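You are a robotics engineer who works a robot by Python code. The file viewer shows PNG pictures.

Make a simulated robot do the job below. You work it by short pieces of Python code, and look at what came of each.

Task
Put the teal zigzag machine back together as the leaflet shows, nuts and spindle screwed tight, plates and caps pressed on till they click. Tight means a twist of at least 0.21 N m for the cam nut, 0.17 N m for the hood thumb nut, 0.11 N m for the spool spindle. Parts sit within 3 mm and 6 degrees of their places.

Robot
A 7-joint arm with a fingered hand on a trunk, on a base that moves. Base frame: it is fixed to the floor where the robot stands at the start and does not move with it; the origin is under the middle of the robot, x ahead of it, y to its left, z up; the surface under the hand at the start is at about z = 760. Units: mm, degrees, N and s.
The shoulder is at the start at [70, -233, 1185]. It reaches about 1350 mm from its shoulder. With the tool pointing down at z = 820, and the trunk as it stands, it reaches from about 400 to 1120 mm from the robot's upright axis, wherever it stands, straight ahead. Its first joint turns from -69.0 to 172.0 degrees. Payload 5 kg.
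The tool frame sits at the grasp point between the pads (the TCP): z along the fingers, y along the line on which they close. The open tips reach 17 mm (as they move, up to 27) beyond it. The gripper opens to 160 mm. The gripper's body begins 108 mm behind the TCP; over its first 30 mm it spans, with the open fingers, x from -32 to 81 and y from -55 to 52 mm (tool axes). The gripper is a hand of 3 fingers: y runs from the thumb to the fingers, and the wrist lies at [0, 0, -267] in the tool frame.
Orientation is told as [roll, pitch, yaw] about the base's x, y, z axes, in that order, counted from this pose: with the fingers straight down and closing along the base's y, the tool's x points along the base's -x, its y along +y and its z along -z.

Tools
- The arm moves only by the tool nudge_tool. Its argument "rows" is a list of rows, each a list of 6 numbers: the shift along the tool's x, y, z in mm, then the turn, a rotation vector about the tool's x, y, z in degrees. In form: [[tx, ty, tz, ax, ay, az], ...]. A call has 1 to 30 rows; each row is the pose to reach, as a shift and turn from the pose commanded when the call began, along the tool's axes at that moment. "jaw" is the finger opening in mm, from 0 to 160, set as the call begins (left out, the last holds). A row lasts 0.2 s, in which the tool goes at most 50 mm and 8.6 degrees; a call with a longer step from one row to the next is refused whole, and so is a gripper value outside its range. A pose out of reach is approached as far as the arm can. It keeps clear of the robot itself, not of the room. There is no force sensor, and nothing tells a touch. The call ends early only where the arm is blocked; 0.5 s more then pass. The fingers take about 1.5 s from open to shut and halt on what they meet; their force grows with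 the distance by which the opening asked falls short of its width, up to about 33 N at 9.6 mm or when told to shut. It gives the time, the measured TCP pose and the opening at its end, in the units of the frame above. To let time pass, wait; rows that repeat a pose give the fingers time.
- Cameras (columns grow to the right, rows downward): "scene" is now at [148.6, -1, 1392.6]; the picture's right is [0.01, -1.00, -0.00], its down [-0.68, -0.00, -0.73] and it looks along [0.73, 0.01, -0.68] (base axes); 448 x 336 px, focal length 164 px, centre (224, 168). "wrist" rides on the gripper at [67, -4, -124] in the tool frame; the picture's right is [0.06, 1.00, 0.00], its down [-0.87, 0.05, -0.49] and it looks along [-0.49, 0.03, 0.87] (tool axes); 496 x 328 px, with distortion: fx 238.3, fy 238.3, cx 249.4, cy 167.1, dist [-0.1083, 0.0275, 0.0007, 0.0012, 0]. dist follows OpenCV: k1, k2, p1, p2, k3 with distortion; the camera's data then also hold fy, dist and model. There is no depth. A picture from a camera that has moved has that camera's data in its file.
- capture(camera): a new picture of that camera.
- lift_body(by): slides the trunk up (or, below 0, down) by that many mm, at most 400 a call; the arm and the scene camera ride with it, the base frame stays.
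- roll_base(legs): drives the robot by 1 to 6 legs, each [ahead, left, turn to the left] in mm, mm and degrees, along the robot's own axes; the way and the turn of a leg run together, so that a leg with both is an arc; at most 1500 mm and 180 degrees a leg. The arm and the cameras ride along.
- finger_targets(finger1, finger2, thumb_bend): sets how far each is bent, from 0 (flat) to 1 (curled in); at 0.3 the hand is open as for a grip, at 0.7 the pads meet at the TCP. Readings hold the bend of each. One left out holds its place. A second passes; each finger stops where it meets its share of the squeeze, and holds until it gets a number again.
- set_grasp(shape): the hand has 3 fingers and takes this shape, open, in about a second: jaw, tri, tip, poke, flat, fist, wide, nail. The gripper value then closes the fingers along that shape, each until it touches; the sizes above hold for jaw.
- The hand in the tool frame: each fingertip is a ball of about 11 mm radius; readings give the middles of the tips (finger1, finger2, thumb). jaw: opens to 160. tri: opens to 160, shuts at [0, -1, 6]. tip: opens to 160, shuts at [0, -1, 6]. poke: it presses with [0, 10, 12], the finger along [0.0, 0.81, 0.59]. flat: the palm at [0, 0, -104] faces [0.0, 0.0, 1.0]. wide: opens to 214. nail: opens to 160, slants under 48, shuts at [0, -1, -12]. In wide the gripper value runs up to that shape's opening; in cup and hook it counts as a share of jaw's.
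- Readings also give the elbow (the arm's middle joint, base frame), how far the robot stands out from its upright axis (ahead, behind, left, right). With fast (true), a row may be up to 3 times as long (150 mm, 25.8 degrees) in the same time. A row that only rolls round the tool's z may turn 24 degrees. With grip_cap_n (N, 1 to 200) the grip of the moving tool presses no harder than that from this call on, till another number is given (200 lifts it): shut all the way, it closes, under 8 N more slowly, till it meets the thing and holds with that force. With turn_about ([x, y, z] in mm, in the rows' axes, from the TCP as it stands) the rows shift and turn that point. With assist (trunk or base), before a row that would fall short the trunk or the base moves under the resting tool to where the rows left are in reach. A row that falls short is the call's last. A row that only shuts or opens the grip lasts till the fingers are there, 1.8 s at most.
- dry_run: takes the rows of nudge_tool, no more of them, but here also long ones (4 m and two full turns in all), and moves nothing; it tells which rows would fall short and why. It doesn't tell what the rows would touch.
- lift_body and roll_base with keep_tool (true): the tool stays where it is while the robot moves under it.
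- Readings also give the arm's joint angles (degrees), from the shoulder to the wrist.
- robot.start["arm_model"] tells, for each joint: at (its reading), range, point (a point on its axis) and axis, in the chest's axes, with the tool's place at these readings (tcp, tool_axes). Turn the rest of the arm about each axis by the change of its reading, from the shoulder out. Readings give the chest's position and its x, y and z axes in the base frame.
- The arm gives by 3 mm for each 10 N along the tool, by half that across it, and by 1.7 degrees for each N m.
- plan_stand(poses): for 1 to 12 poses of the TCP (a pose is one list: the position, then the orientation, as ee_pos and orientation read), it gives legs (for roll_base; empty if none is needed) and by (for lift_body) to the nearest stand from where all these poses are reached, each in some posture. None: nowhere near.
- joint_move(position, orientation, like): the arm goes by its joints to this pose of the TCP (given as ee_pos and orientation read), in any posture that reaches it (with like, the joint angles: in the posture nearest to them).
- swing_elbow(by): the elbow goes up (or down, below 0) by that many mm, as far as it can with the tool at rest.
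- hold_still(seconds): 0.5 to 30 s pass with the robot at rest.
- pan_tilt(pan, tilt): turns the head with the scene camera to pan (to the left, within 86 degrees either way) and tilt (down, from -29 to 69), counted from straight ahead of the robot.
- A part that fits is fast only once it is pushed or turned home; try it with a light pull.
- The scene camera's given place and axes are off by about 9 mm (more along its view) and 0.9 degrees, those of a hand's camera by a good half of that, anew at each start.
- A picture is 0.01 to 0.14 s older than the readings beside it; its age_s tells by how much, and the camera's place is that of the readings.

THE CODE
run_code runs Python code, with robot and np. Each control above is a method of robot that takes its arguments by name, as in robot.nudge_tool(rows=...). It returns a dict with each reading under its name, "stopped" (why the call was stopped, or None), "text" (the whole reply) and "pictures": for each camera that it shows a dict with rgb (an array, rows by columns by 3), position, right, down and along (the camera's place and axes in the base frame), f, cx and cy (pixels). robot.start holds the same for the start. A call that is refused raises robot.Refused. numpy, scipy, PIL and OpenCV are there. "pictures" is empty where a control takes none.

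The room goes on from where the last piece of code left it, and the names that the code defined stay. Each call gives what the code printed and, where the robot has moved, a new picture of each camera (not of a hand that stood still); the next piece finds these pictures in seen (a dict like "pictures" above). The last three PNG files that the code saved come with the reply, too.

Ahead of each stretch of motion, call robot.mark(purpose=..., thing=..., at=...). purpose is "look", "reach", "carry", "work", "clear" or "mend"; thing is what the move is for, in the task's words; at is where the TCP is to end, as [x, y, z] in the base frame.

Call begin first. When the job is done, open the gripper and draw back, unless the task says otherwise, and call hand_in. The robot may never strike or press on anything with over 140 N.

Request:
begin()

```text
The code runs in /workdir/runs/start0.
time_s: 0.0
ee_pos: [655.5, 197.2, 1176.6]
orientation: [-0.1, 0.1, 0.1]
gripper_width: 159.6
shape: jaw
bend: [0.3, 0.3, 0.3]
fingertips: [[14.5, 90.1, 6.8], [-15.5, 89.7, 7.1], [0.1, -91.6, 4.9]]
joint angles: [128.8, 2.1, -98.1, 90.0, -83.7, 38.6, 87.2]
elbow: [511.6, -217.5, 1533.6]
trunk travel left (down, up): [-575.0, 365.0]
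robot x, y, heading: [-0.5, -1.2, -0.0]
stands out: [711.0, 280.0, 299.0, 312.0]
chest position: [5.6, -1.7, 1185.4]
chest axes: [[1.0, 0.0, -0.0044], [0.0, 1.0, 0.0011], [0.0044, -0.0011, 1.0]]
head pan, tilt: [0.4, 42.7]
at 0 s; pictures: scene, wrist
```

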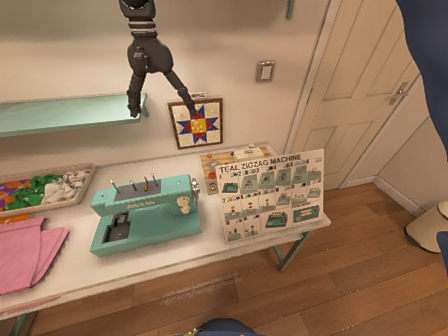

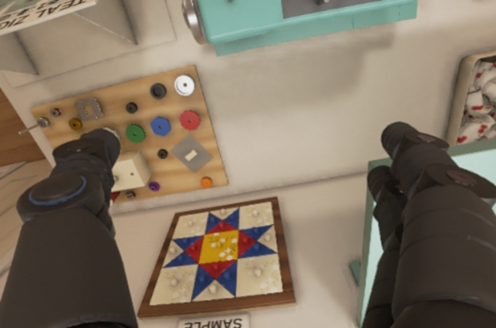

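```python
from PIL import Image
import cv2, json
print(robot.start.keys())
for k,v in robot.start.items():
    if k not in('pictures','text'): print(k,v)
for c,p in robot.start['pictures'].items():
    print(c,{k:(v if k!='rgb' else v.shape) for k,v in p.items()})
def save(img,name,box=None,s=3):
    a=img if box is None else img[box[1]:box[3],box[0]:box[2]]
    Image.fromarray(a).resize((int(a.shape[1]*s),int(a.shape[0]*s)),Image.LANCZOS).save(name)
P=robot.start['pictures']
save(P['scene']['rgb'],'a.png',(190,135,340,250),8)
save(P['scene']['rgb'],'b.png',(70,150,220,265),8)
save(P['wrist']['rgb'],'c.png',(10,50,250,220),5)
```

```text
dict_keys(['stopped', 'text', 'time_s', 'ee_pos', 'orientation', 'gripper_width', 'shape', 'bend', 'fingertips', 'joint angles', 'elbow', 'trunk travel left (down, up)', 'robot x, y, heading', 'stands out', 'chest position', 'chest axes', 'head pan, tilt', 'pictures', 'arm_model'])
stopped None
time_s 0.0
ee_pos [655.5, 197.2, 1176.6]
orientation [-0.1, 0.1, 0.1]
gripper_width 159.6
shape jaw
bend [0.3, 0.3, 0.3]
fingertips [[14.5, 90.1, 6.8], [-15.5, 89.7, 7.1], [0.1, -91.6, 4.9]]
joint angles [128.8, 2.1, -98.1, 90.0, -83.7, 38.6, 87.2]
elbow [511.6, -217.5, 1533.6]
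trunk travel left (down, up) [-575.0, 365.0]
robot x, y, heading [-0.5, -1.2, -0.0]
stands out [711.0, 280.0, 299.0, 312.0]
chest position [5.6, -1.7, 1185.4]
chest axes [[1.0, 0.0, -0.0044], [0.0, 1.0, 0.0011], [0.0044, -0.0011, 1.0]]
head pan, tilt [0.4, 42.7]
arm_model {'at': [128.78, 2.15, -98.09, 89.98, -83.68, 38.56, 87.21], 'range': [[-66.0, 170.0], [-23.0, 147.0], [-147.0, 147.0], [2.0, 144.0], [-84.0, 84.0], [-115.0, 115.0], [-172.0, 172.0]], 'point': [[64.8, -144.0, 1.0], [64.8, -231.9, 1.1], [195.6, -238.1, 107.1], [505.2, -215.3, 351.2], [584.4, 202.9, 338.1], [643.6, 200.0, 264.9], [644.0, 199.9, 209.9]], 'axis': [[0.0, -1.0, 0.0011], [0.6297, -0.0009, -0.7768], [0.7763, -0.0368, 0.6293], [-0.6193, 0.1415, 0.7723], [0.7763, -0.0371, 0.6293], [0.0488, 0.9988, -0.0013], [0.0075, -0.0016, -1.0]], 'slides': [False, False, False, False, False, False, False], 'tcp': [645.6, 199.5, -1.9], 'tool_axes': [[-1.0, 0.0, -0.0075], [0.0, 1.0, -0.0016], [0.0075, -0.0016, -1.0]]}
scene {'position': array([ 1.4860e+02, -1.0000e+00,  1.3926e+03]), 'right': array([ 0.0065, -1.    , -0.0011]), 'down': array([-0.6811, -0.0036, -0.7322]), 'along': array([ 0.7322,  0.0055, -0.6811]), 'f': 164.0, 'cx': 224.0, 'cy': 168.0, 'age_s': 0.025, 'rgb': (336, 448, 3)}
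wrist {'position': array([ 589.8,  193.4, 1301.5]), 'right': array([-0.0609,  0.9982,  0.0011]), 'down': array([0.8698, 0.0525, 0.4905]), 'along': array([ 0.4895,  0.0308, -0.8714]), 'f': 238.3, 'cx': 249.4, 'cy': 167.1, 'fy': 238.3, 'dist': array([-0.1083,  0.0275,  0.0007,  0.0012,  0.    ]), 'model': 'radial', 'age_s': 0.039, 'rgb': (328, 496, 3)}
at 0 s; pictures: a.png, b.png, c.png
```

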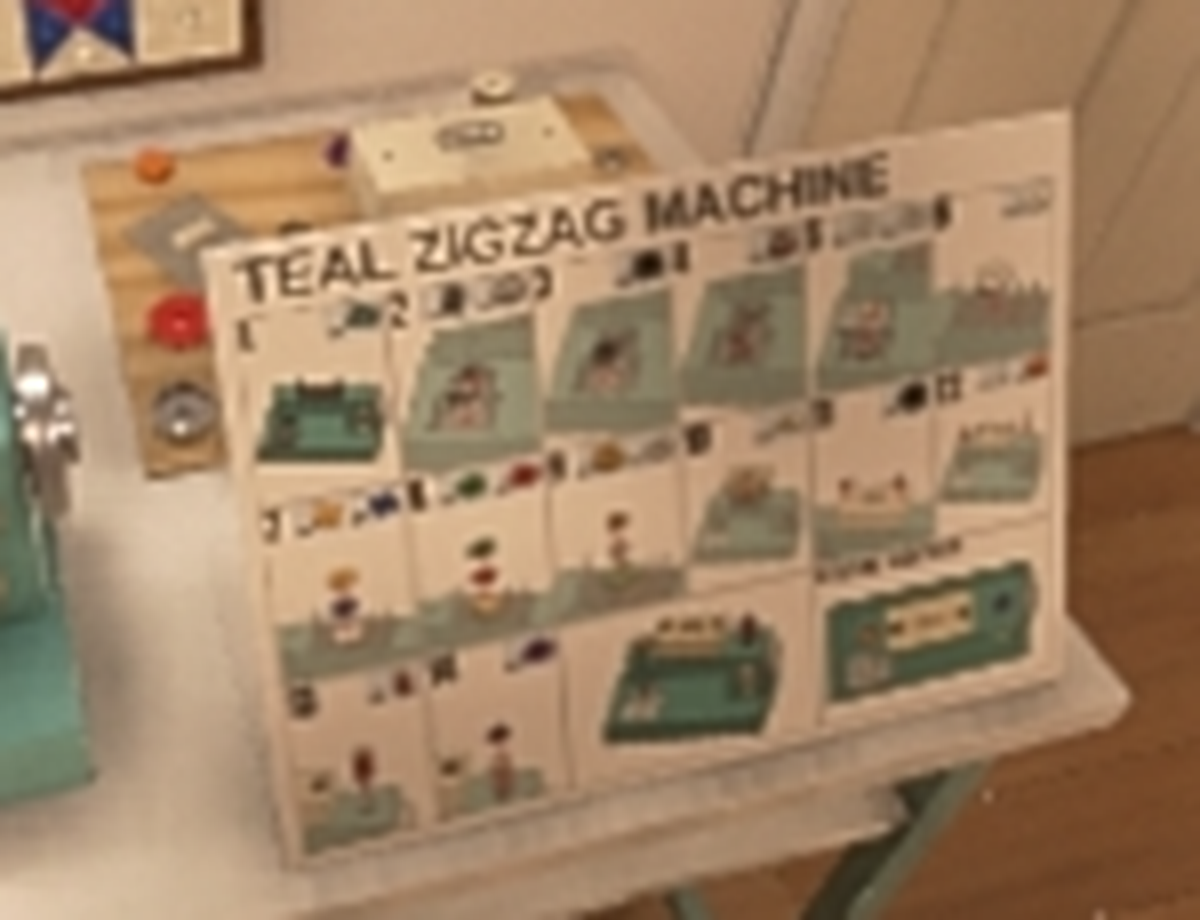

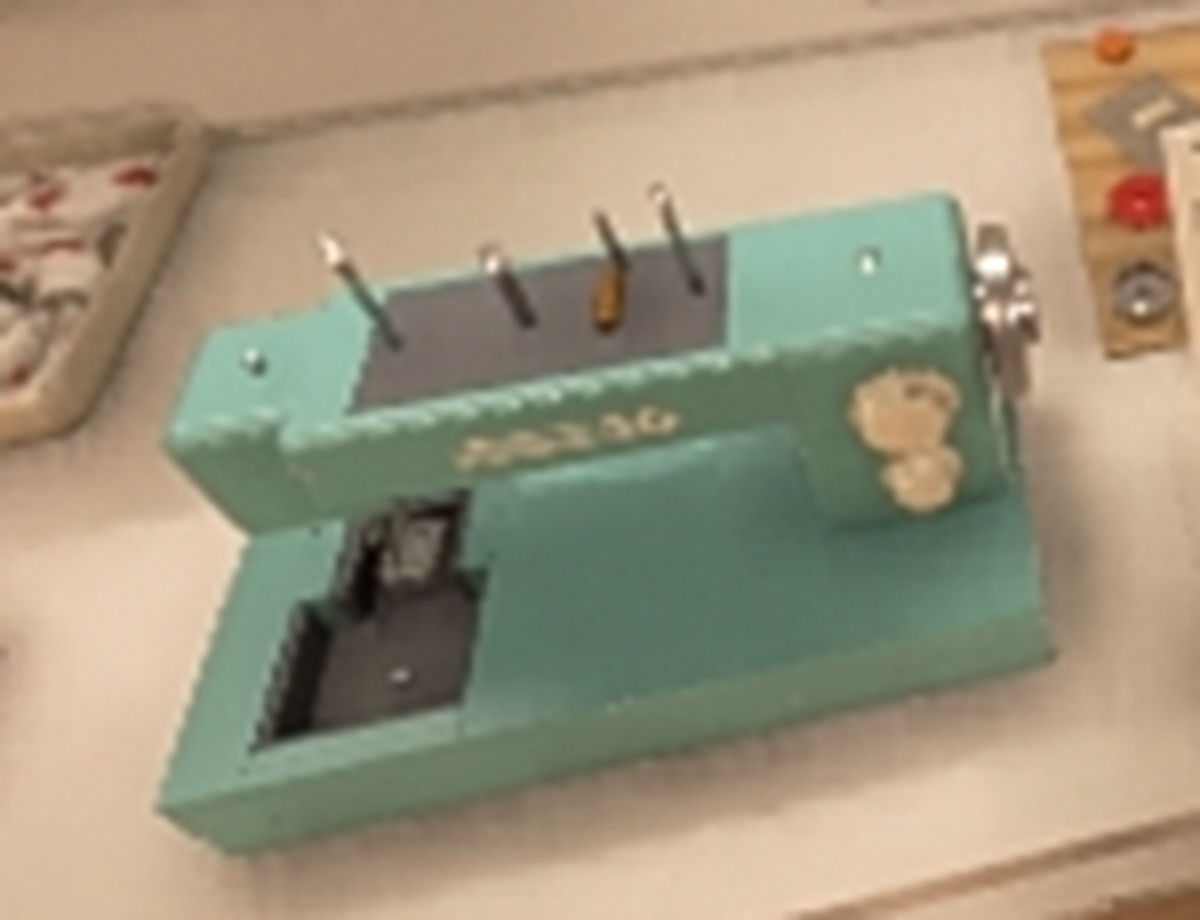

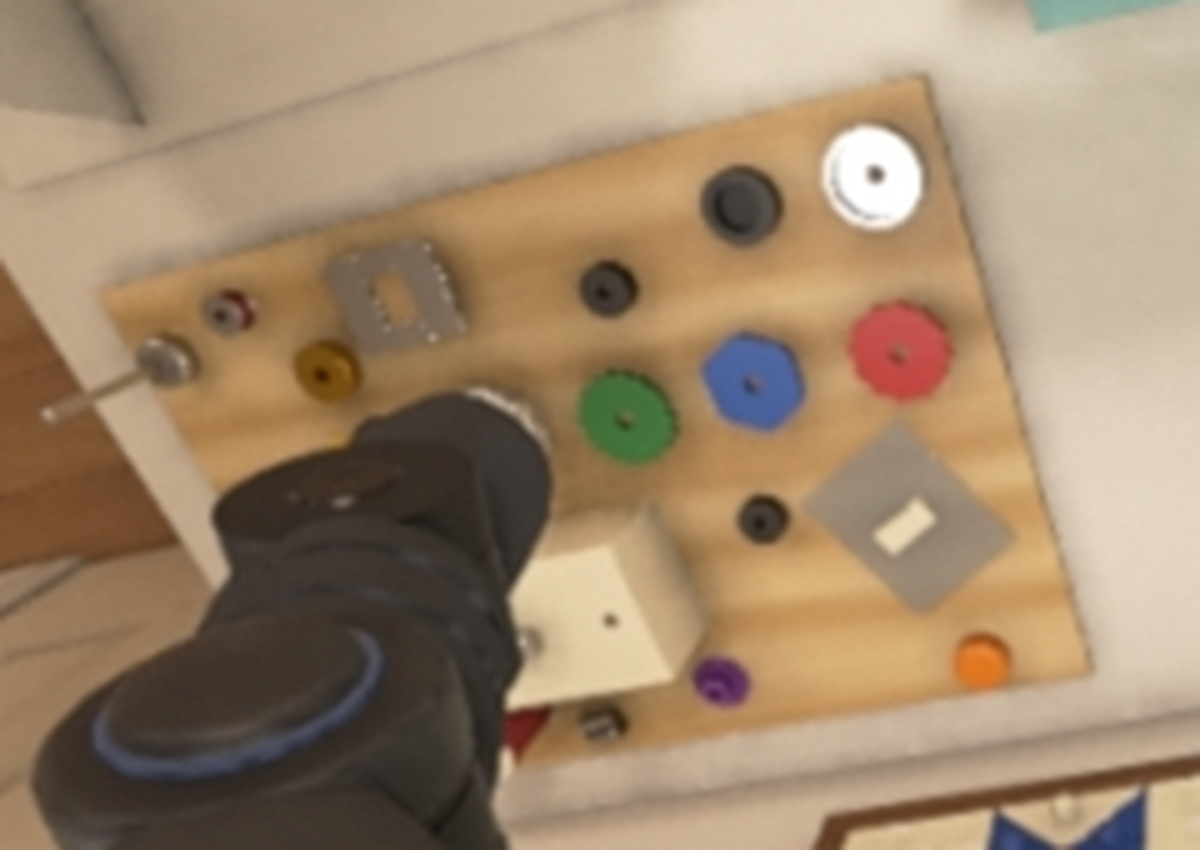

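```python
from scipy.spatial.transform import Rotation as Rot
np.set_printoptions(precision=2,suppress=True,linewidth=150)
def ray(p,u,v):
    if 'dist' in p:
        K=np.array([[p['f'],0,p['cx']],[0,p['fy'],p['cy']],[0,0,1]])
        x,y=cv2.undistortPointsIter(np.array([[[u,v]]],float),K,np.array(p['dist']),None,None,(3,50,1e-9))[0,0]
    else:
        x,y=(u-p['cx'])/p['f'],(v-p['cy'])/p['f']
    d=p['right']*x+p['down']*y+p['along']
    return np.array(p['position'],float),d/np.linalg.norm(d)
def onz(p,u,v,z):
    o,d=ray(p,u,v); return o+d*(z-o[2])/d[2]
def proj(p,X):
    X=np.atleast_2d(np.array(X,float))-p['position']
    R=np.array([p['right'],p['down'],p['along']])
    c=X@R.T
    x=c[:,0]/c[:,2];y=c[:,1]/c[:,2]
    if 'dist' in p:
        k1,k2,p1,p2,k3=p['dist'];r2=x*x+y*y
        f=1+k1*r2+k2*r2*r2
        x,y=x*f+2*p1*x*y+p2*(r2+2*x*x),y*f+p1*(r2+2*y*y)+2*p2*x*y
    return np.stack([x*p['f']+p['cx'],y*p.get('fy',p['f'])+p['cy']],1)
def tri(obs):
    A=np.zeros((3,3));b=np.zeros(3)
    rs=[ray(*o) for o in obs]
    for o,d in rs:
        M=np.eye(3)-np.outer(d,d);A+=M;b+=M@o
    X=np.linalg.solve(A,b)
    return X,[float(np.linalg.norm(np.cross(X-o,d))) for o,d in rs]
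S0=P['scene'];W0=P['wrist']
for n,(u,v) in dict(leafBL=(226,243),leafBR=(322.5,220),tabFR=(331,222),tabBR=(268,143),machFL=(99,257),machFR=(201,233),boardFL=(208,194.5),boardBL=(200,155),tabF=(100,283)).items():
    print(n,onz(S0,u,v,760))
for n,(u,v) in dict(boardFL=(195,65),boardBL=(229,185),boardFR=(30,108),red=(190,120),orange=(206,182)).items():
    print(n,onz(W0,u,v,760))
print(tri([(S0,212.5,175),(W0,190,120)]),tri([(S0,209,155.5),(W0,206,182)]))
save(S0['rgb'],'a.png',None,3)
save(W0['rgb'],'b.png',None,3)
```

```text
leafBL [410.62  -6.19 760.  ]
leafBR [ 508.64 -413.71  760.  ]
tabFR [ 499.67 -445.25  760.  ]
tabBR [1078.74 -292.16  760.  ]
machFL [358.54 448.52 760.  ]
machFR [449.11  93.01 760.  ]
boardFL [640.49  80.11 760.  ]
boardBL [946.07 153.5  760.  ]
tabF [280.92 401.27 760.  ]
boardFL [649.97  80.54 760.  ]
boardBL [953.23 160.41 760.  ]
boardFR [ 758.59 -341.06  760.  ]
red [774.52  64.07 760.  ]
orange [947.39  97.74 760.  ]
(array([773.95,  65.1 , 759.67]), [1.216179414633825, 1.2161794146339706]) (array([950.95,  97.58, 753.31]), [1.1842757892828712, 1.184275789282932])
at 0 s; pictures: a.png, b.png
```

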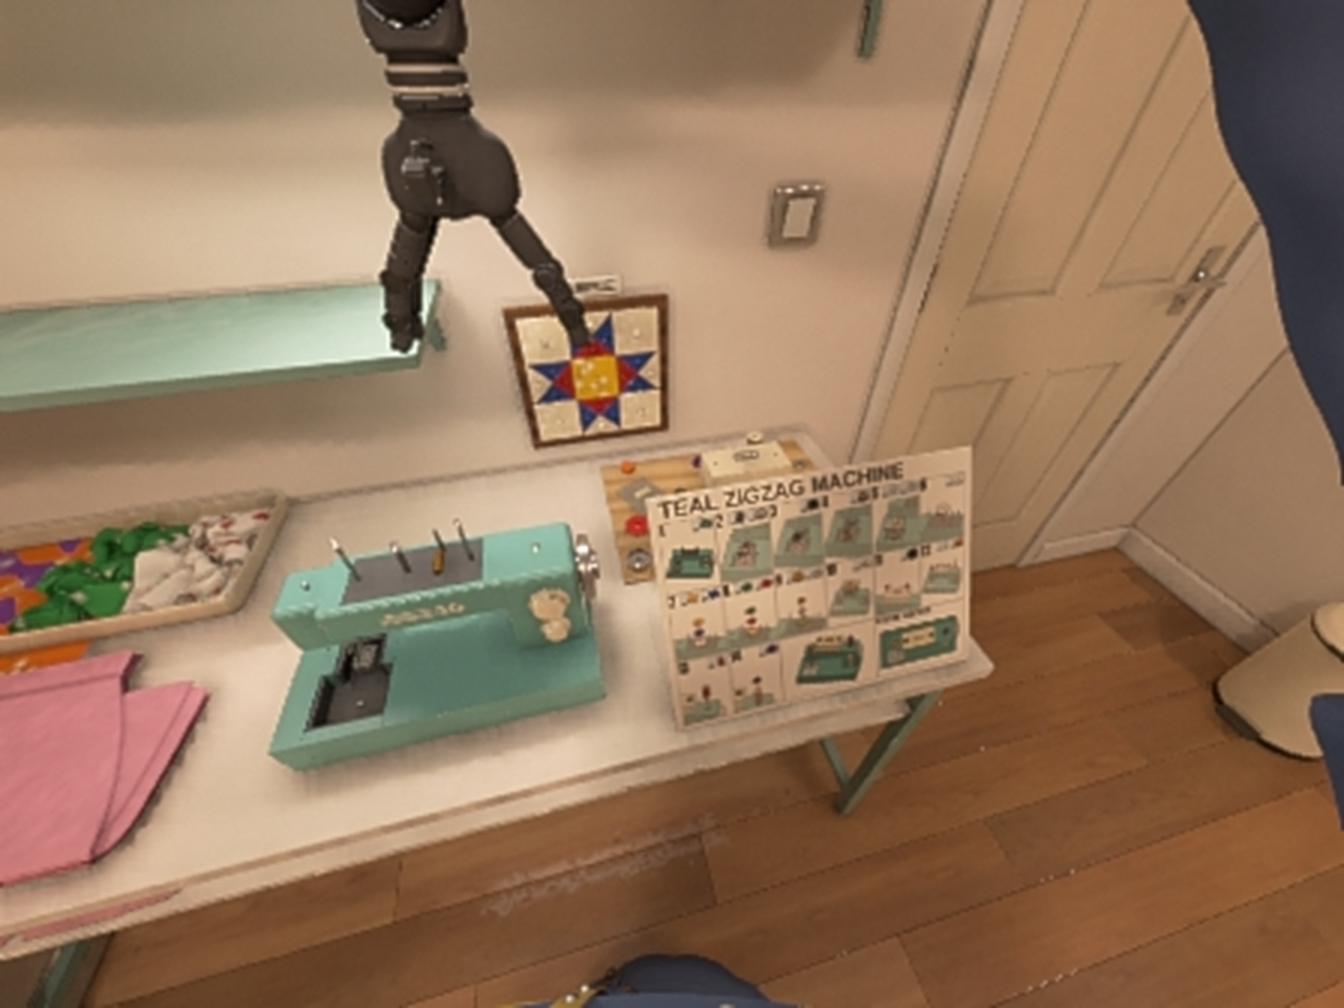

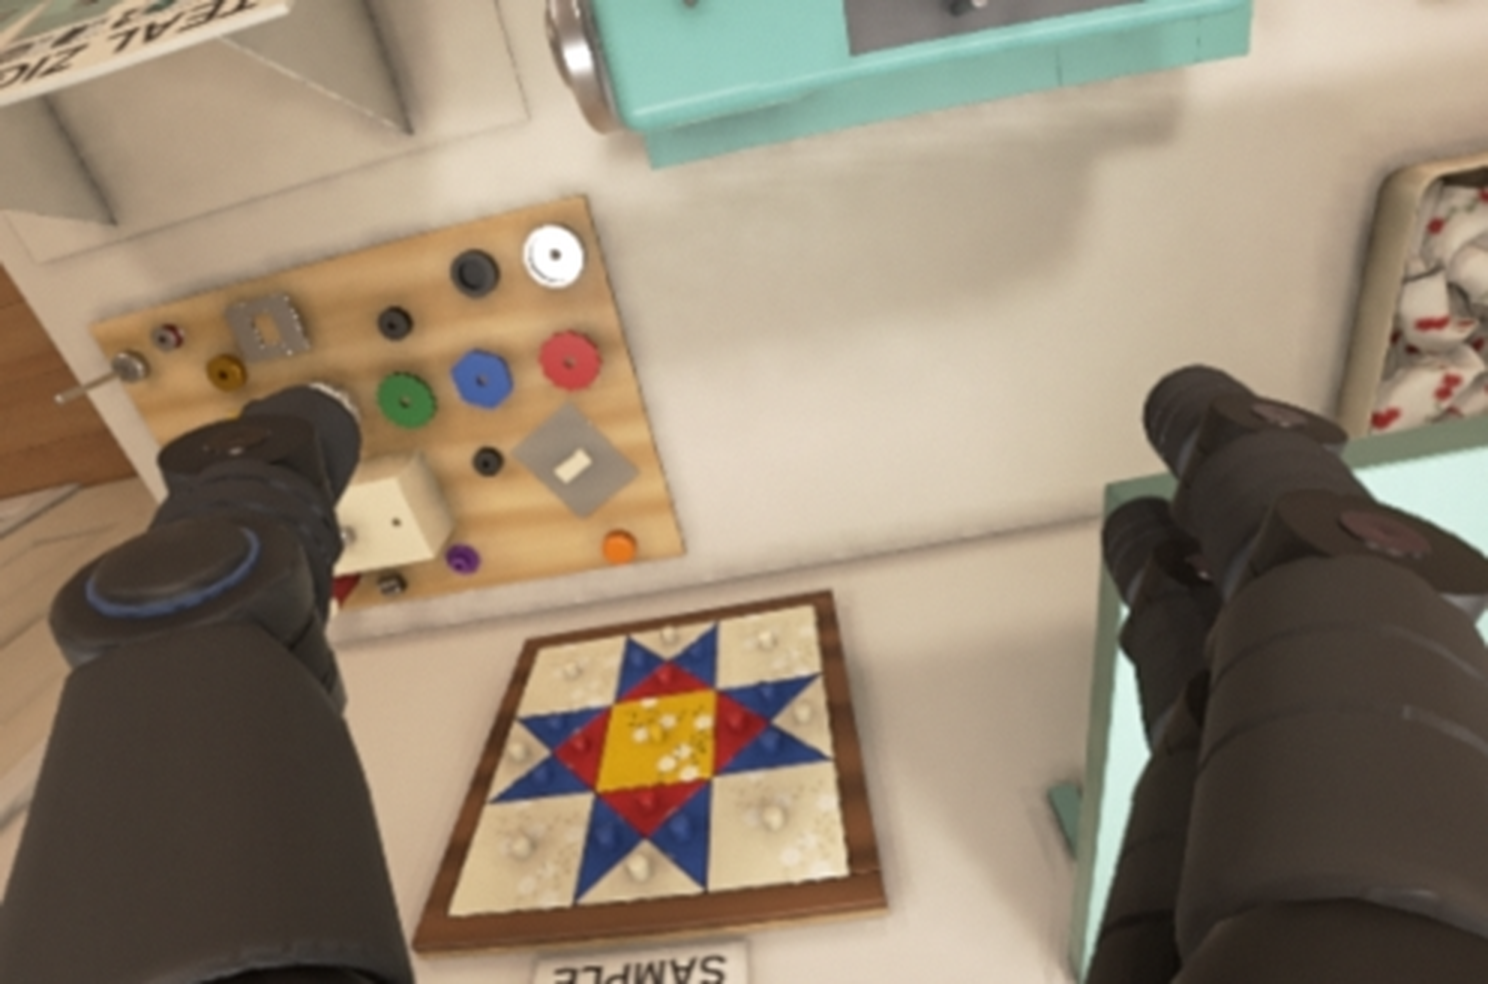

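```python
R0=np.diag([-1.,1,-1])
def o2R(o): return Rot.from_euler('xyz',o,degrees=True).as_matrix()@R0
def R2o(R): return Rot.from_matrix(R@R0).as_euler('xyz',degrees=True)
# leaflet PnP
K=np.array([[164,0,224],[0,164,168],[0,0,1.]])
img=np.array([[226.2,243],[322.3,220],[324,148.8],[215.5,166]])-0.5
BL=onz(S0,226.2,243,765);BR=onz(S0,322.3,220,765)
ex=(BR-BL)/np.linalg.norm(BR-BL);print(BL,BR,np.linalg.norm(BR-BL))
for B,uv in((BL,(215.5,166)),(BR,(324,148.8))):
    o,d=ray(S0,*uv);t=((B-o)@ex)/(d@ex);T=o+t*d;print(T,np.linalg.norm(T-B))
print(tri([(S0,215.5,166),(W0,96.7,1.7)]))
print(tri([(S0,178.5,182.5),(W0,230,0)]))
print(robot.start['text'])
```

```text
[408.55  -6.91 765.  ] [ 505.78 -409.62  765.  ] 414.28162539373943
[ 567.49   31.47 1012.23] 296.40379607851133
[ 652.77 -374.13 1024.28] 300.15347957741506
(array([ 560.43,   31.25, 1018.32]), [0.39336383293896987, 0.39336383293896826])
(array([547.03, 166.7 , 949.51]), [0.2951098379119827, 0.2951098379119604])
time_s: 0.0
ee_pos: [655.5, 197.2, 1176.6]
orientation: [-0.1, 0.1, 0.1]
gripper_width: 159.6
shape: jaw
bend: [0.3, 0.3, 0.3]
fingertips: [[14.5, 90.1, 6.8], [-15.5, 89.7, 7.1], [0.1, -91.6, 4.9]]
joint angles: [128.8, 2.1, -98.1, 90.0, -83.7, 38.6, 87.2]
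elbow: [511.6, -217.5, 1533.6]
trunk travel left (down, up): [-575.0, 365.0]
robot x, y, heading: [-0.5, -1.2, -0.0]
stands out: [711.0, 280.0, 299.0, 312.0]
chest position: [5.6, -1.7, 1185.4]
chest axes: [[1.0, 0.0, -0.0044], [0.0, 1.0, 0.0011], [0.0044, -0.0011, 1.0]]
head pan, tilt: [0.4, 42.7]
at 0 s; pictures: none, as the robot has not moved
```

```python
from scipy.spatial.transform import Slerp
import pickle
st=dict(p=np.array(robot.start['ee_pos'],float),R=o2R([0,0,0]))
st['R']=o2R(robot.start['orientation'])
LOG=[]; PICS=[]
def torows(poses):
    return [list(map(float,np.r_[st['R'].T@(p-st['p']),Rot.from_matrix(st['R'].T@R).as_rotvec(degrees=True)])) for p,R in poses]
def path(wps,step=40,astep=7.5,blend=30,ease=True):
    # wps: list of (p,R or None); rounded corners, even pace
    Ps=[st['p']];Rs=[st['R']]
    for p,R in wps:
        Ps.append(np.array(p,float));Rs.append(Rs[-1] if R is None else R)
    cost=[max(np.linalg.norm(Ps[i+1]-Ps[i])/step,np.degrees(Rot.from_matrix(Rs[i].T@Rs[i+1]).magnitude())/astep,1e-6) for i in range(len(Ps)-1)]
    T=np.r_[0,np.cumsum(cost)]
    sl=Slerp(T,Rot.from_matrix(np.array(Rs)));Pa=np.array(Ps)
    def pos(t):
        p=np.array([np.interp(t,T,Pa[:,k]) for k in range(3)])
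        for i in range(1,len(Ps)-1):
            v0=(Pa[i]-Pa[i-1])/cost[i-1];v1=(Pa[i+1]-Pa[i])/cost[i]
            h=min(blend/step,cost[i-1]/2,cost[i]/2)
            if h>1e-6 and abs(t-T[i])<h: p=p+(v1-v0)*(h-abs(t-T[i]))**2/(4*h)
        return p
    n=max(1,int(np.ceil(T[-1]-1e-6)))
    if ease and n>=2:
        w=np.r_[0.55,np.ones(n-1),0.55] ; 
    else: w=np.ones(n)
    ts=np.cumsum(w)/w.sum()*T[-1];ts[-1]=T[-1]
    return [(pos(t),sl(min(t,T[-1])).as_matrix()) for t in ts]
def short(r):
    return 't=%s pos=%s ori=%s w=%s stop=%s'%(r['time_s'],r['ee_pos'],r['orientation'],r['gripper_width'],r['stopped'])
def run(poses,**kw):
    r=None
    for i in range(0,len(poses),30):
        ch=poses[i:i+30]
        r=robot.nudge_tool(rows=torows(ch),**kw)
        st['p'],st['R']=np.array(ch[-1][0],float),ch[-1][1]
        st['r']=r
        e=np.array(r['ee_pos'])-st['p'];ea=Rot.from_matrix(o2R(r['orientation'])@st['R'].T).as_rotvec(degrees=True)
        LOG.append((st['p'].copy(),st['R'].copy(),{k:v for k,v in r.items() if k!='pictures'}))
        print(short(r),'err',e,ea)
        if r['stopped']:
            print(r['text']);break
    return r
def go(wps,step=40,astep=7.5,blend=30,ease=True,**kw): return run(path(wps,step,astep,blend,ease),**kw)
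def dry(wps,**k):
    ps=path(wps,**k)
    if len(ps)>30: ps=[ps[int(i)] for i in np.linspace(0,len(ps)-1,30).round()]
    r=robot.dry_run(rows=torows(ps));print(r['text']);return r
CAMP=np.array([67,-4,-124.]);CAMA=np.array([-0.49,0.03,0.87])
LBL=np.array([408.5,-7,765]);LBR=np.array([506,-410,765.]);LTL=np.array([562,31,1016.])
lx=(LBR-LBL)/np.linalg.norm(LBR-LBL);ly=(LTL-LBL)-lx*((LTL-LBL)@lx);ly/=np.linalg.norm(ly);ln=np.cross(lx,ly);print(lx,ly,ln)
def leafpose(a,b,D):
    R=o2R([0,-29,13.6]);c=LBL+lx*a+ly*b-R@CAMA*D
    return c-R@CAMP,R
for a in (120,210,300):
    p,R=leafpose(a,150,190);print(p)
    dry([((p[0],p[1]+60,1080),R),(p,R)])
```

```text
[ 0.24 -0.97  0.  ] [0.52 0.13 0.85] [-0.82 -0.2   0.53]
[ 473.18 -116.56  915.38]
would fall short: row 8, 9, 10, 11, 12, 13, 14 (row 8: joint 4 at its end (1 is at the shoulder); short by 16.0 mm and 2.0 degrees; the last pose is in reach with the trunk moved by 300.0 mm; with assist the robot looks for a place from which the rows are in reach)
fingertips at the last pose, as now bent (base frame): [[442.0, -30.0, 903.0], [467.0, -24.0, 917.0], [496.0, -204.0, 911.0]]
[ 494.35 -204.04  915.38]
would fall short: row 9, 10, 11, 12, 13, 14, 15, 16 (row 9: joint 4 at its end (1 is at the shoulder); short by 8.0 mm and 1.0 degrees; the last pose is in reach with the trunk moved by 250.0 mm; with assist the robot looks for a place from which the rows are in reach)
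fingertips at the last pose, as now bent (base frame): [[463.0, -117.0, 902.0], [488.0, -111.0, 917.0], [517.0, -291.0, 911.0]]
[ 515.51 -291.51  915.38]
would fall short: row 10, 11, 12, 13, 14, 15, 16, 17 (row 10: joint 4 at its end (1 is at the shoulder); short by 10.0 mm and 1.0 degrees; the last pose is in reach with the trunk moved by 250.0 mm; with assist the robot looks for a place from which the rows are in reach)
fingertips at the last pose, as now bent (base frame): [[484.0, -205.0, 902.0], [509.0, -199.0, 917.0], [538.0, -379.0, 911.0]]
at 0 s; pictures: scene, wrist
```

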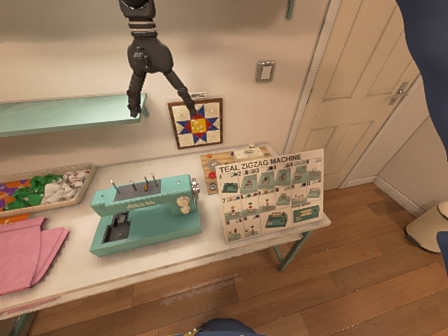

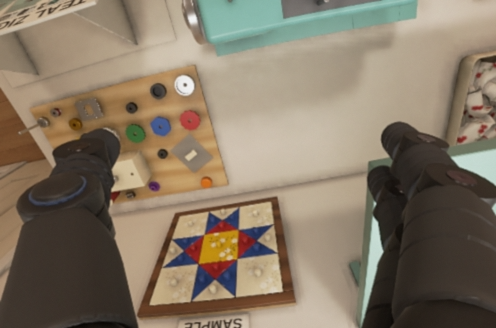

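```python
def leafpose(a,b,D,tilt):
    R=o2R([0,-tilt,13.6]);c=LBL+lx*a+ly*b+ln*D
    return c-R@CAMP,R
for tilt in (0,10,18):
  for a,b in ((130,200),(290,200),(210,150)):
    p,R=leafpose(a,b,185,tilt);print(tilt,a,b,p,'clear',(p+R@[-15,0,6]-LBL)@ln-11)
    dry([((p[0],p[1]+30,1080),R),(p,R)])
```

```text
0 130 200 [ 454.73 -125.45  908.83] clear 35.32529936409776
would fall short: row 15 (row 15: joint 3, 4 at its end (1 is at the shoulder); short by 21.0 mm and 1.0 degrees; the last pose is in reach with the trunk moved by -100.0 mm; with assist the robot looks for a place from which the rows are in reach)
fingertips at the last pose, as now bent (base frame): [[418.0, -40.0, 902.0], [447.0, -33.0, 902.0], [475.0, -213.0, 904.0]]
0 290 200 [ 492.36 -280.96  908.83] clear 35.32529936409769
every row is in reach
fingertips at the last pose, as now bent (base frame): [[456.0, -195.0, 902.0], [485.0, -188.0, 902.0], [513.0, -369.0, 904.0]]
0 210 150 [ 447.64 -209.47  866.53] clear 35.325299364097745
would fall short: row 14, 15, 16, 17, 18 (row 14: joint 3, 4 at its end (1 is at the shoulder); short by 37.0 mm and 2.0 degrees; the last pose is in reach with the trunk moved by 150.0 mm; with assist the robot looks for a place from which the rows are in reach)
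fingertips at the last pose, as now bent (base frame): [[411.0, -124.0, 860.0], [440.0, -117.0, 860.0], [468.0, -297.0, 862.0]]
10 130 200 [ 474.67 -120.63  922.35] clear 25.922287747648106
would fall short: row 10, 11, 12, 13, 14 (row 10: joint 4 at its end (1 is at the shoulder); short by 6.0 mm and 0.0 degrees; the last pose is in reach with the trunk moved by -200.0 mm; with assist the robot looks for a place from which the rows are in reach)
fingertips at the last pose, as now bent (base frame): [[440.0, -35.0, 913.0], [468.0, -28.0, 919.0], [496.0, -208.0, 918.0]]
10 290 200 [ 512.3  -276.14  922.35] clear 25.92228774764805
would fall short: row 16, 17 (row 16: joint 3, 4 at its end (1 is at the shoulder); short by 41.0 mm and 2.0 degrees; the last pose is in reach with the trunk moved by -100.0 mm; with assist the robot looks for a place from which the rows are in reach)
fingertips at the last pose, as now bent (base frame): [[477.0, -190.0, 913.0], [506.0, -183.0, 919.0], [533.0, -364.0, 918.0]]
10 210 150 [ 467.58 -204.65  880.04] clear 25.9222877476481
would fall short: row 11, 12, 13, 14, 15, 16, 17 (row 11: joint 4 at its end (1 is at the shoulder); short by 15.0 mm and 1.0 degrees; the last pose is in reach with the trunk moved by 200.0 mm; with assist the robot looks for a place from which the rows are in reach)
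fingertips at the last pose, as now bent (base frame): [[432.0, -119.0, 871.0], [461.0, -112.0, 876.0], [489.0, -292.0, 875.0]]
18 130 200 [ 488.79 -117.21  935.6 ] clear 21.630179945840375
would fall short: row 10, 11, 12, 13, 14 (row 10: joint 4 at its end (1 is at the shoulder); short by 27.0 mm and 1.0 degrees; the last pose is in reach with the trunk moved by -250.0 mm; with assist the robot looks for a place from which the rows are in reach)
fingertips at the last pose, as now bent (base frame): [[455.0, -31.0, 925.0], [483.0, -24.0, 934.0], [511.0, -205.0, 931.0]]
18 290 200 [ 526.41 -272.72  935.6 ] clear 21.630179945840283
would fall short: row 13, 14, 15, 16, 17 (row 13: joint 3, 4 at its end (1 is at the shoulder); short by 12.0 mm and 1.0 degrees; the last pose is in reach with the trunk moved by -150.0 mm; with assist the robot looks for a place from which the rows are in reach)
fingertips at the last pose, as now bent (base frame): [[492.0, -187.0, 925.0], [520.0, -180.0, 934.0], [548.0, -360.0, 931.0]]
18 210 150 [ 481.7  -201.24  893.3 ] clear 21.630179945840354
would fall short: row 11, 12, 13, 14, 15, 16, 17 (row 11: joint 4 at its end (1 is at the shoulder); short by 35.0 mm and 2.0 degrees; the last pose is in reach with the trunk moved by 250.0 mm; with assist the robot looks for a place from which the rows are in reach)
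fingertips at the last pose, as now bent (base frame): [[448.0, -115.0, 882.0], [476.0, -108.0, 892.0], [504.0, -289.0, 889.0]]
at 0 s; pictures: scene, wrist
```

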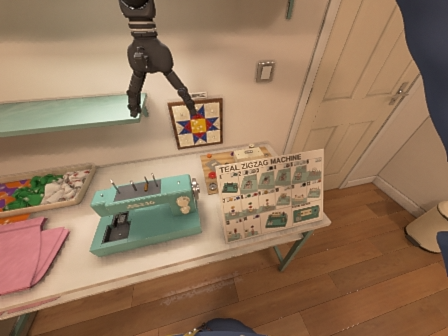

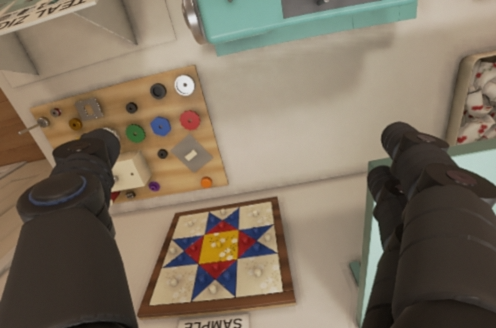

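```python
AM=robot.start['arm_model']
q0=np.array(AM['at']);PT=np.array(AM['point']);AX=np.array(AM['axis']);AX/=np.linalg.norm(AX,axis=1)[:,None];RNG=np.array(AM['range'])
def fk(q,chest=None,full=False):
    R=np.eye(3);t=np.zeros(3);pts=[]
    for i in range(7):
        Ri=Rot.from_rotvec(AX[i]*np.radians(q[i]-q0[i])).as_matrix()
        pts.append(R@PT[i]+t)
        t=R@(PT[i]-Ri@PT[i])+t;R=R@Ri
    p=R@np.array(AM['tcp'])+t;Rt=R@np.array(AM['tool_axes']).T
    if chest is not None:
        C,Rc=chest;p=C+Rc@p;Rt=Rc@Rt;pts=[C+Rc@x for x in pts]
    return (p,Rt,pts) if full else (p,Rt)
def chest_of(r): return np.array(r['chest position']),np.array(r['chest axes']).T
p,Rt,pts=fk(q0,chest_of(robot.start),True);print(p,R2o(Rt),np.array(pts))
for e in (90,120,144,10,2):
    q=q0.copy();q[3]=e;pts=fk(q,None,True)[2];print(e,np.linalg.norm(pts[5]-pts[1]))
from scipy.optimize import least_squares
def ik(p,R,qs,chest):
    def f(q):
        a,b=fk(q,chest);return np.r_[a-p,200*Rot.from_matrix(b@R.T).as_rotvec(),0.003*(q-qs)]
    s=least_squares(f,np.clip(qs,RNG[:,0]+1,RNG[:,1]-1),bounds=(RNG[:,0],RNG[:,1]))
    return s.x,np.linalg.norm(s.fun[:6])
C0=chest_of(robot.start)
for dz in (0,150,300):
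    ch=(C0[0]+[0,0,dz],C0[1]);print('dz',dz)
    for n,p,o in (('leaf',[494,-204,915],[0,-29,14]),('orange',[947,98,775],[0,0,14]),('far',[1020,-230,800],[0,0,14]),('well',[420,390,810],[0,0,14]),('top',[520,280,1080],[0,0,14]),('spool',[547,167,1080],[0,0,14])):
        print(n,*ik(np.array(p,float),o2R(o),q0,ch))
```

```text
[ 651.19  197.8  1180.88] [-0.03 -0.18  0.  ] [[  70.4  -145.7  1185.96]
 [  70.4  -233.6  1185.96]
 [ 201.67 -239.92 1291.38]
 [ 512.35 -217.39 1534.14]
 [ 591.49  200.83 1521.15]
 [ 650.37  198.01 1447.69]
 [ 650.52  197.97 1392.69]]
90 768.744488501041
120 581.593865753373
144 409.13069902273315
10 1003.4215115223393
2 1001.7550115528978
dz 0
leaf [ 143.19   39.72 -147.    144.    -41.84   -1.92   73.32] 68.57903418279588
orange [ 101.82   -4.46 -128.85   56.55  -61.41   31.04   50.93] 0.0002812674763736107
far [ 104.68   13.3  -138.47   55.05  -58.45   36.49   32.03] 0.0003506340785789901
well [ 106.14  -22.18 -103.64  100.07  -67.94   11.29  108.66] 0.0001496378737251383
top [123.46  -4.4  -92.63 102.5  -76.64  31.27  95.88] 7.707911055340147e-05
spool [123.29   7.11 -94.38 111.49 -76.85  30.53  92.7 ] 9.684298960690642e-05
dz 150
leaf [ 117.73   41.82 -147.    144.    -38.44  -33.88   66.36] 43.542159090614646
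orange [  91.26   -7.5  -133.84   48.7   -54.8    28.34   50.86] 0.0003515414863112453
far [  94.1    11.1  -140.53   48.57  -50.88   33.79   33.91] 0.00037482746688250954
well [  88.63  -23.   -109.73   93.54  -70.92   -2.44  102.36] 0.0002473076892528882
top [113.53  -6.56 -99.68 106.02 -71.45  19.03  99.71] 0.0001221456093351362
spool [ 113.51    5.07 -101.48  114.96  -71.58   17.32   96.34] 0.00014138750886733491
dz 300
leaf [  81.27   53.36 -128.63  138.93  -34.03  -60.4    43.22] 0.0016292963423750774
orange [  77.95  -14.46 -147.     30.77  -44.88   35.22   52.53] 0.0009471411582083696
far [  80.54    5.03 -147.     31.78  -42.21   38.58   35.54] 0.0008373328381926262
well [  73.77  -23.   -116.36   82.61  -68.46  -12.31   92.75] 0.0003090792096092985
top [ 103.37   -9.38 -108.56  104.38  -66.75    7.76   99.19] 0.00015425339901303887
spool [ 103.42    2.27 -110.21  113.13  -66.83    4.85   95.46] 0.00017841900852143776
at 0 s; pictures: none, as the robot has not moved
```

```python
def leafpose(a,b,D):
    R=o2R([0,-29,13.6]);c=LBL+lx*a+ly*b-R@CAMA*D
    return c-R@CAMP,R
pA,RA=leafpose(130,145,192)
robot.mark(purpose='look',thing='leaflet',at=list(map(float,pA)))
r=robot.lift_body(by=300,keep_tool=True);print(r['text'])
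st['p']=np.array(r['ee_pos'],float);st['R']=o2R(r['orientation'])
dry([((460,-90,1060),RA),(pA,RA)],blend=80)
```

```text
time_s: 4.9
ee_pos: [655.5, 197.0, 1176.2]
orientation: [0.0, 0.1, 0.1]
gripper_width: 159.6
shape: jaw
bend: [0.3, 0.3, 0.3]
fingertips: [[14.5, 90.1, 6.8], [-15.5, 89.7, 7.1], [0.1, -91.6, 4.9]]
joint angles: [109.6, 1.6, -106.8, 99.7, -70.7, 16.4, 98.0]
elbow: [603.6, -211.1, 1661.6]
trunk travel left (down, up): [-875.0, 65.0]
robot x, y, heading: [-0.5, -1.2, -0.0]
stands out: [708.0, 280.0, 299.0, 314.0]
chest position: [7.7, -2.1, 1481.8]
chest axes: [[1.0, 0.0, -0.0049], [0.0, 1.0, 0.0011], [0.0049, -0.0011, 1.0]]
head pan, tilt: [0.4, 42.7]
would fall short: row 8, 9, 10, 11, 12, 13 (row 8: joint 4 at its end (1 is at the shoulder); short by 13.0 mm and 1.0 degrees; another posture of the arm reaches the last pose; with assist the robot looks for a place from which the rows are in reach)
fingertips at the last pose, as now bent (base frame): [[440.0, -41.0, 900.0], [465.0, -35.0, 915.0], [494.0, -215.0, 909.0]]
at 5 s; pictures: scene, wrist
```

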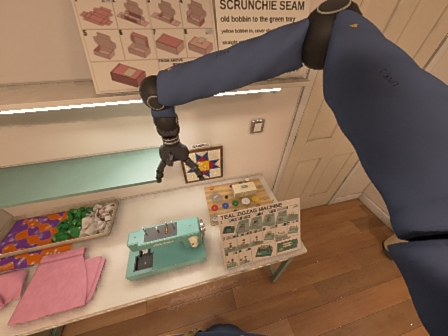

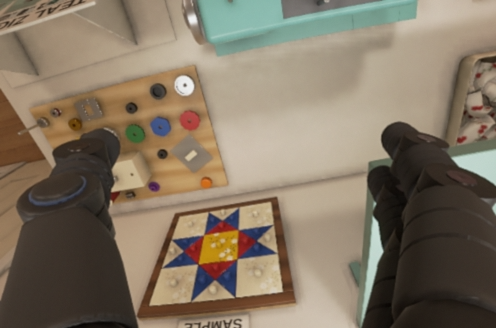

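```python
S1=seen['scene']
for w in ([((470,30,1075),o2R([0,-5,10])),((455,-90,950),o2R([0,-20,13.6])),(pA,RA)],):
    ps=path(w,blend=80)
    sh=np.array([72.5,-234,1482])
    print([int(np.linalg.norm(p+R@[0,0,-267]-sh)) for p,R in ps])
    print([int(min((p+R@np.array(t)-LBL)@ln-11 for t in ([-15,91,6],[0,-92,5]))) for p,R in ps]);print([int(p[2]) for p,R in ps])
    dry(w,blend=80)
save(S1['rgb'],'a.png',(195,165,315,285),8)
```

```text
[706, 669, 632, 597, 561, 528, 500, 473, 450, 435, 427, 425, 431, 439]
[-57, -37, -16, 3, 24, 43, 57, 65, 66, 62, 57, 50, 36, 27]
[1168, 1154, 1139, 1125, 1111, 1096, 1078, 1057, 1033, 1007, 979, 952, 926, 912]
every row is in reach
fingertips at the last pose, as now bent (base frame): [[440.0, -41.0, 900.0], [465.0, -35.0, 915.0], [494.0, -215.0, 909.0]]
at 5 s; pictures: scene, wrist, a.png
```

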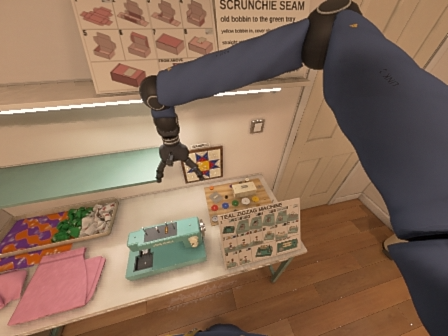

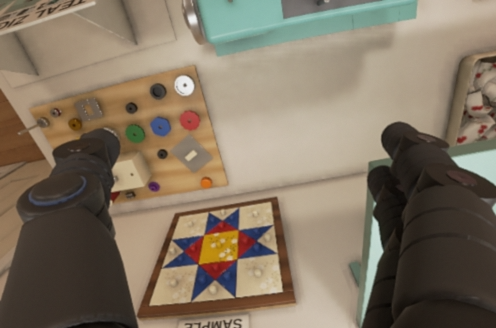

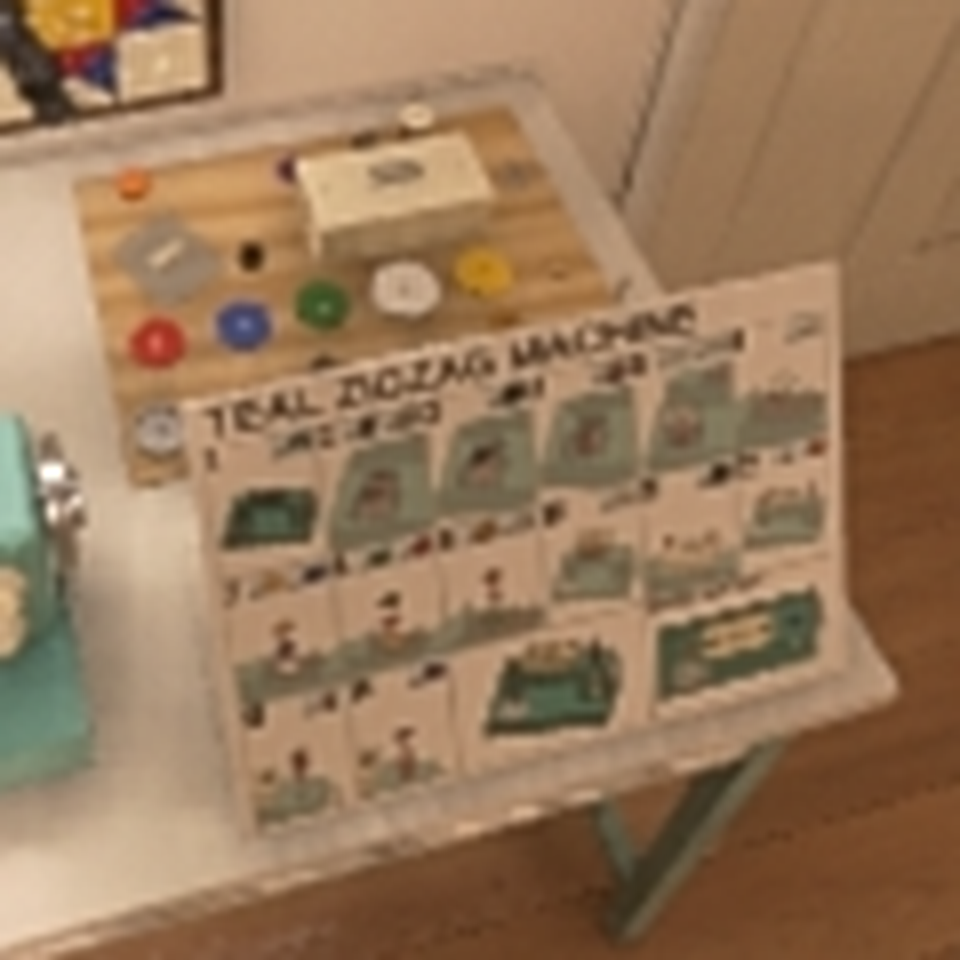

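```python
def keep(name,r=None):
    r=r or st['r']
    pic=r['pictures'].get('wrist') or robot.capture(camera='wrist')['pictures']['wrist']
    d=dict(pic);d['name']=name;d['cmd']=(st['p'].copy(),st['R'].copy());d['meas']=(np.array(r['ee_pos'],float),o2R(r['orientation']));d['tips']=np.array(r['fingertips']);d['q']=r['joint angles']
    V[name]=d;return d
V={}
V['W0']=dict(W0,name='W0',cmd=(np.array(robot.start['ee_pos']),o2R(robot.start['orientation'])),meas=(np.array(robot.start['ee_pos']),o2R(robot.start['orientation'])),tips=np.array(robot.start['fingertips']))
ps=path(w,blend=80)
r=run(ps[:5]);print(r['pictures'].keys());keep('m0')
r=run(ps[5:]);keep('LA')
save(V['m0']['rgb'][::-1,::-1],'a.png',None,3)
save(V['LA']['rgb'][::-1,::-1],'b.png',None,3)
```

```text
t=7.0 pos=[533.2, 90.5, 1113.4] ori=[0.2, -3.3, 6.4] w=159.7 stop=None err [-2.96  0.93  2.3 ] [ 0.11 -0.11 -0.06]
dict_keys([])
t=10.1 pos=[469.4, -126.1, 913.1] ori=[0.1, -29.2, 13.5] w=159.7 stop=None err [-1.91  1.27  0.9 ] [ 0.13 -0.17 -0.05]
at 10 s; pictures: scene, wrist, a.png, b.png
```

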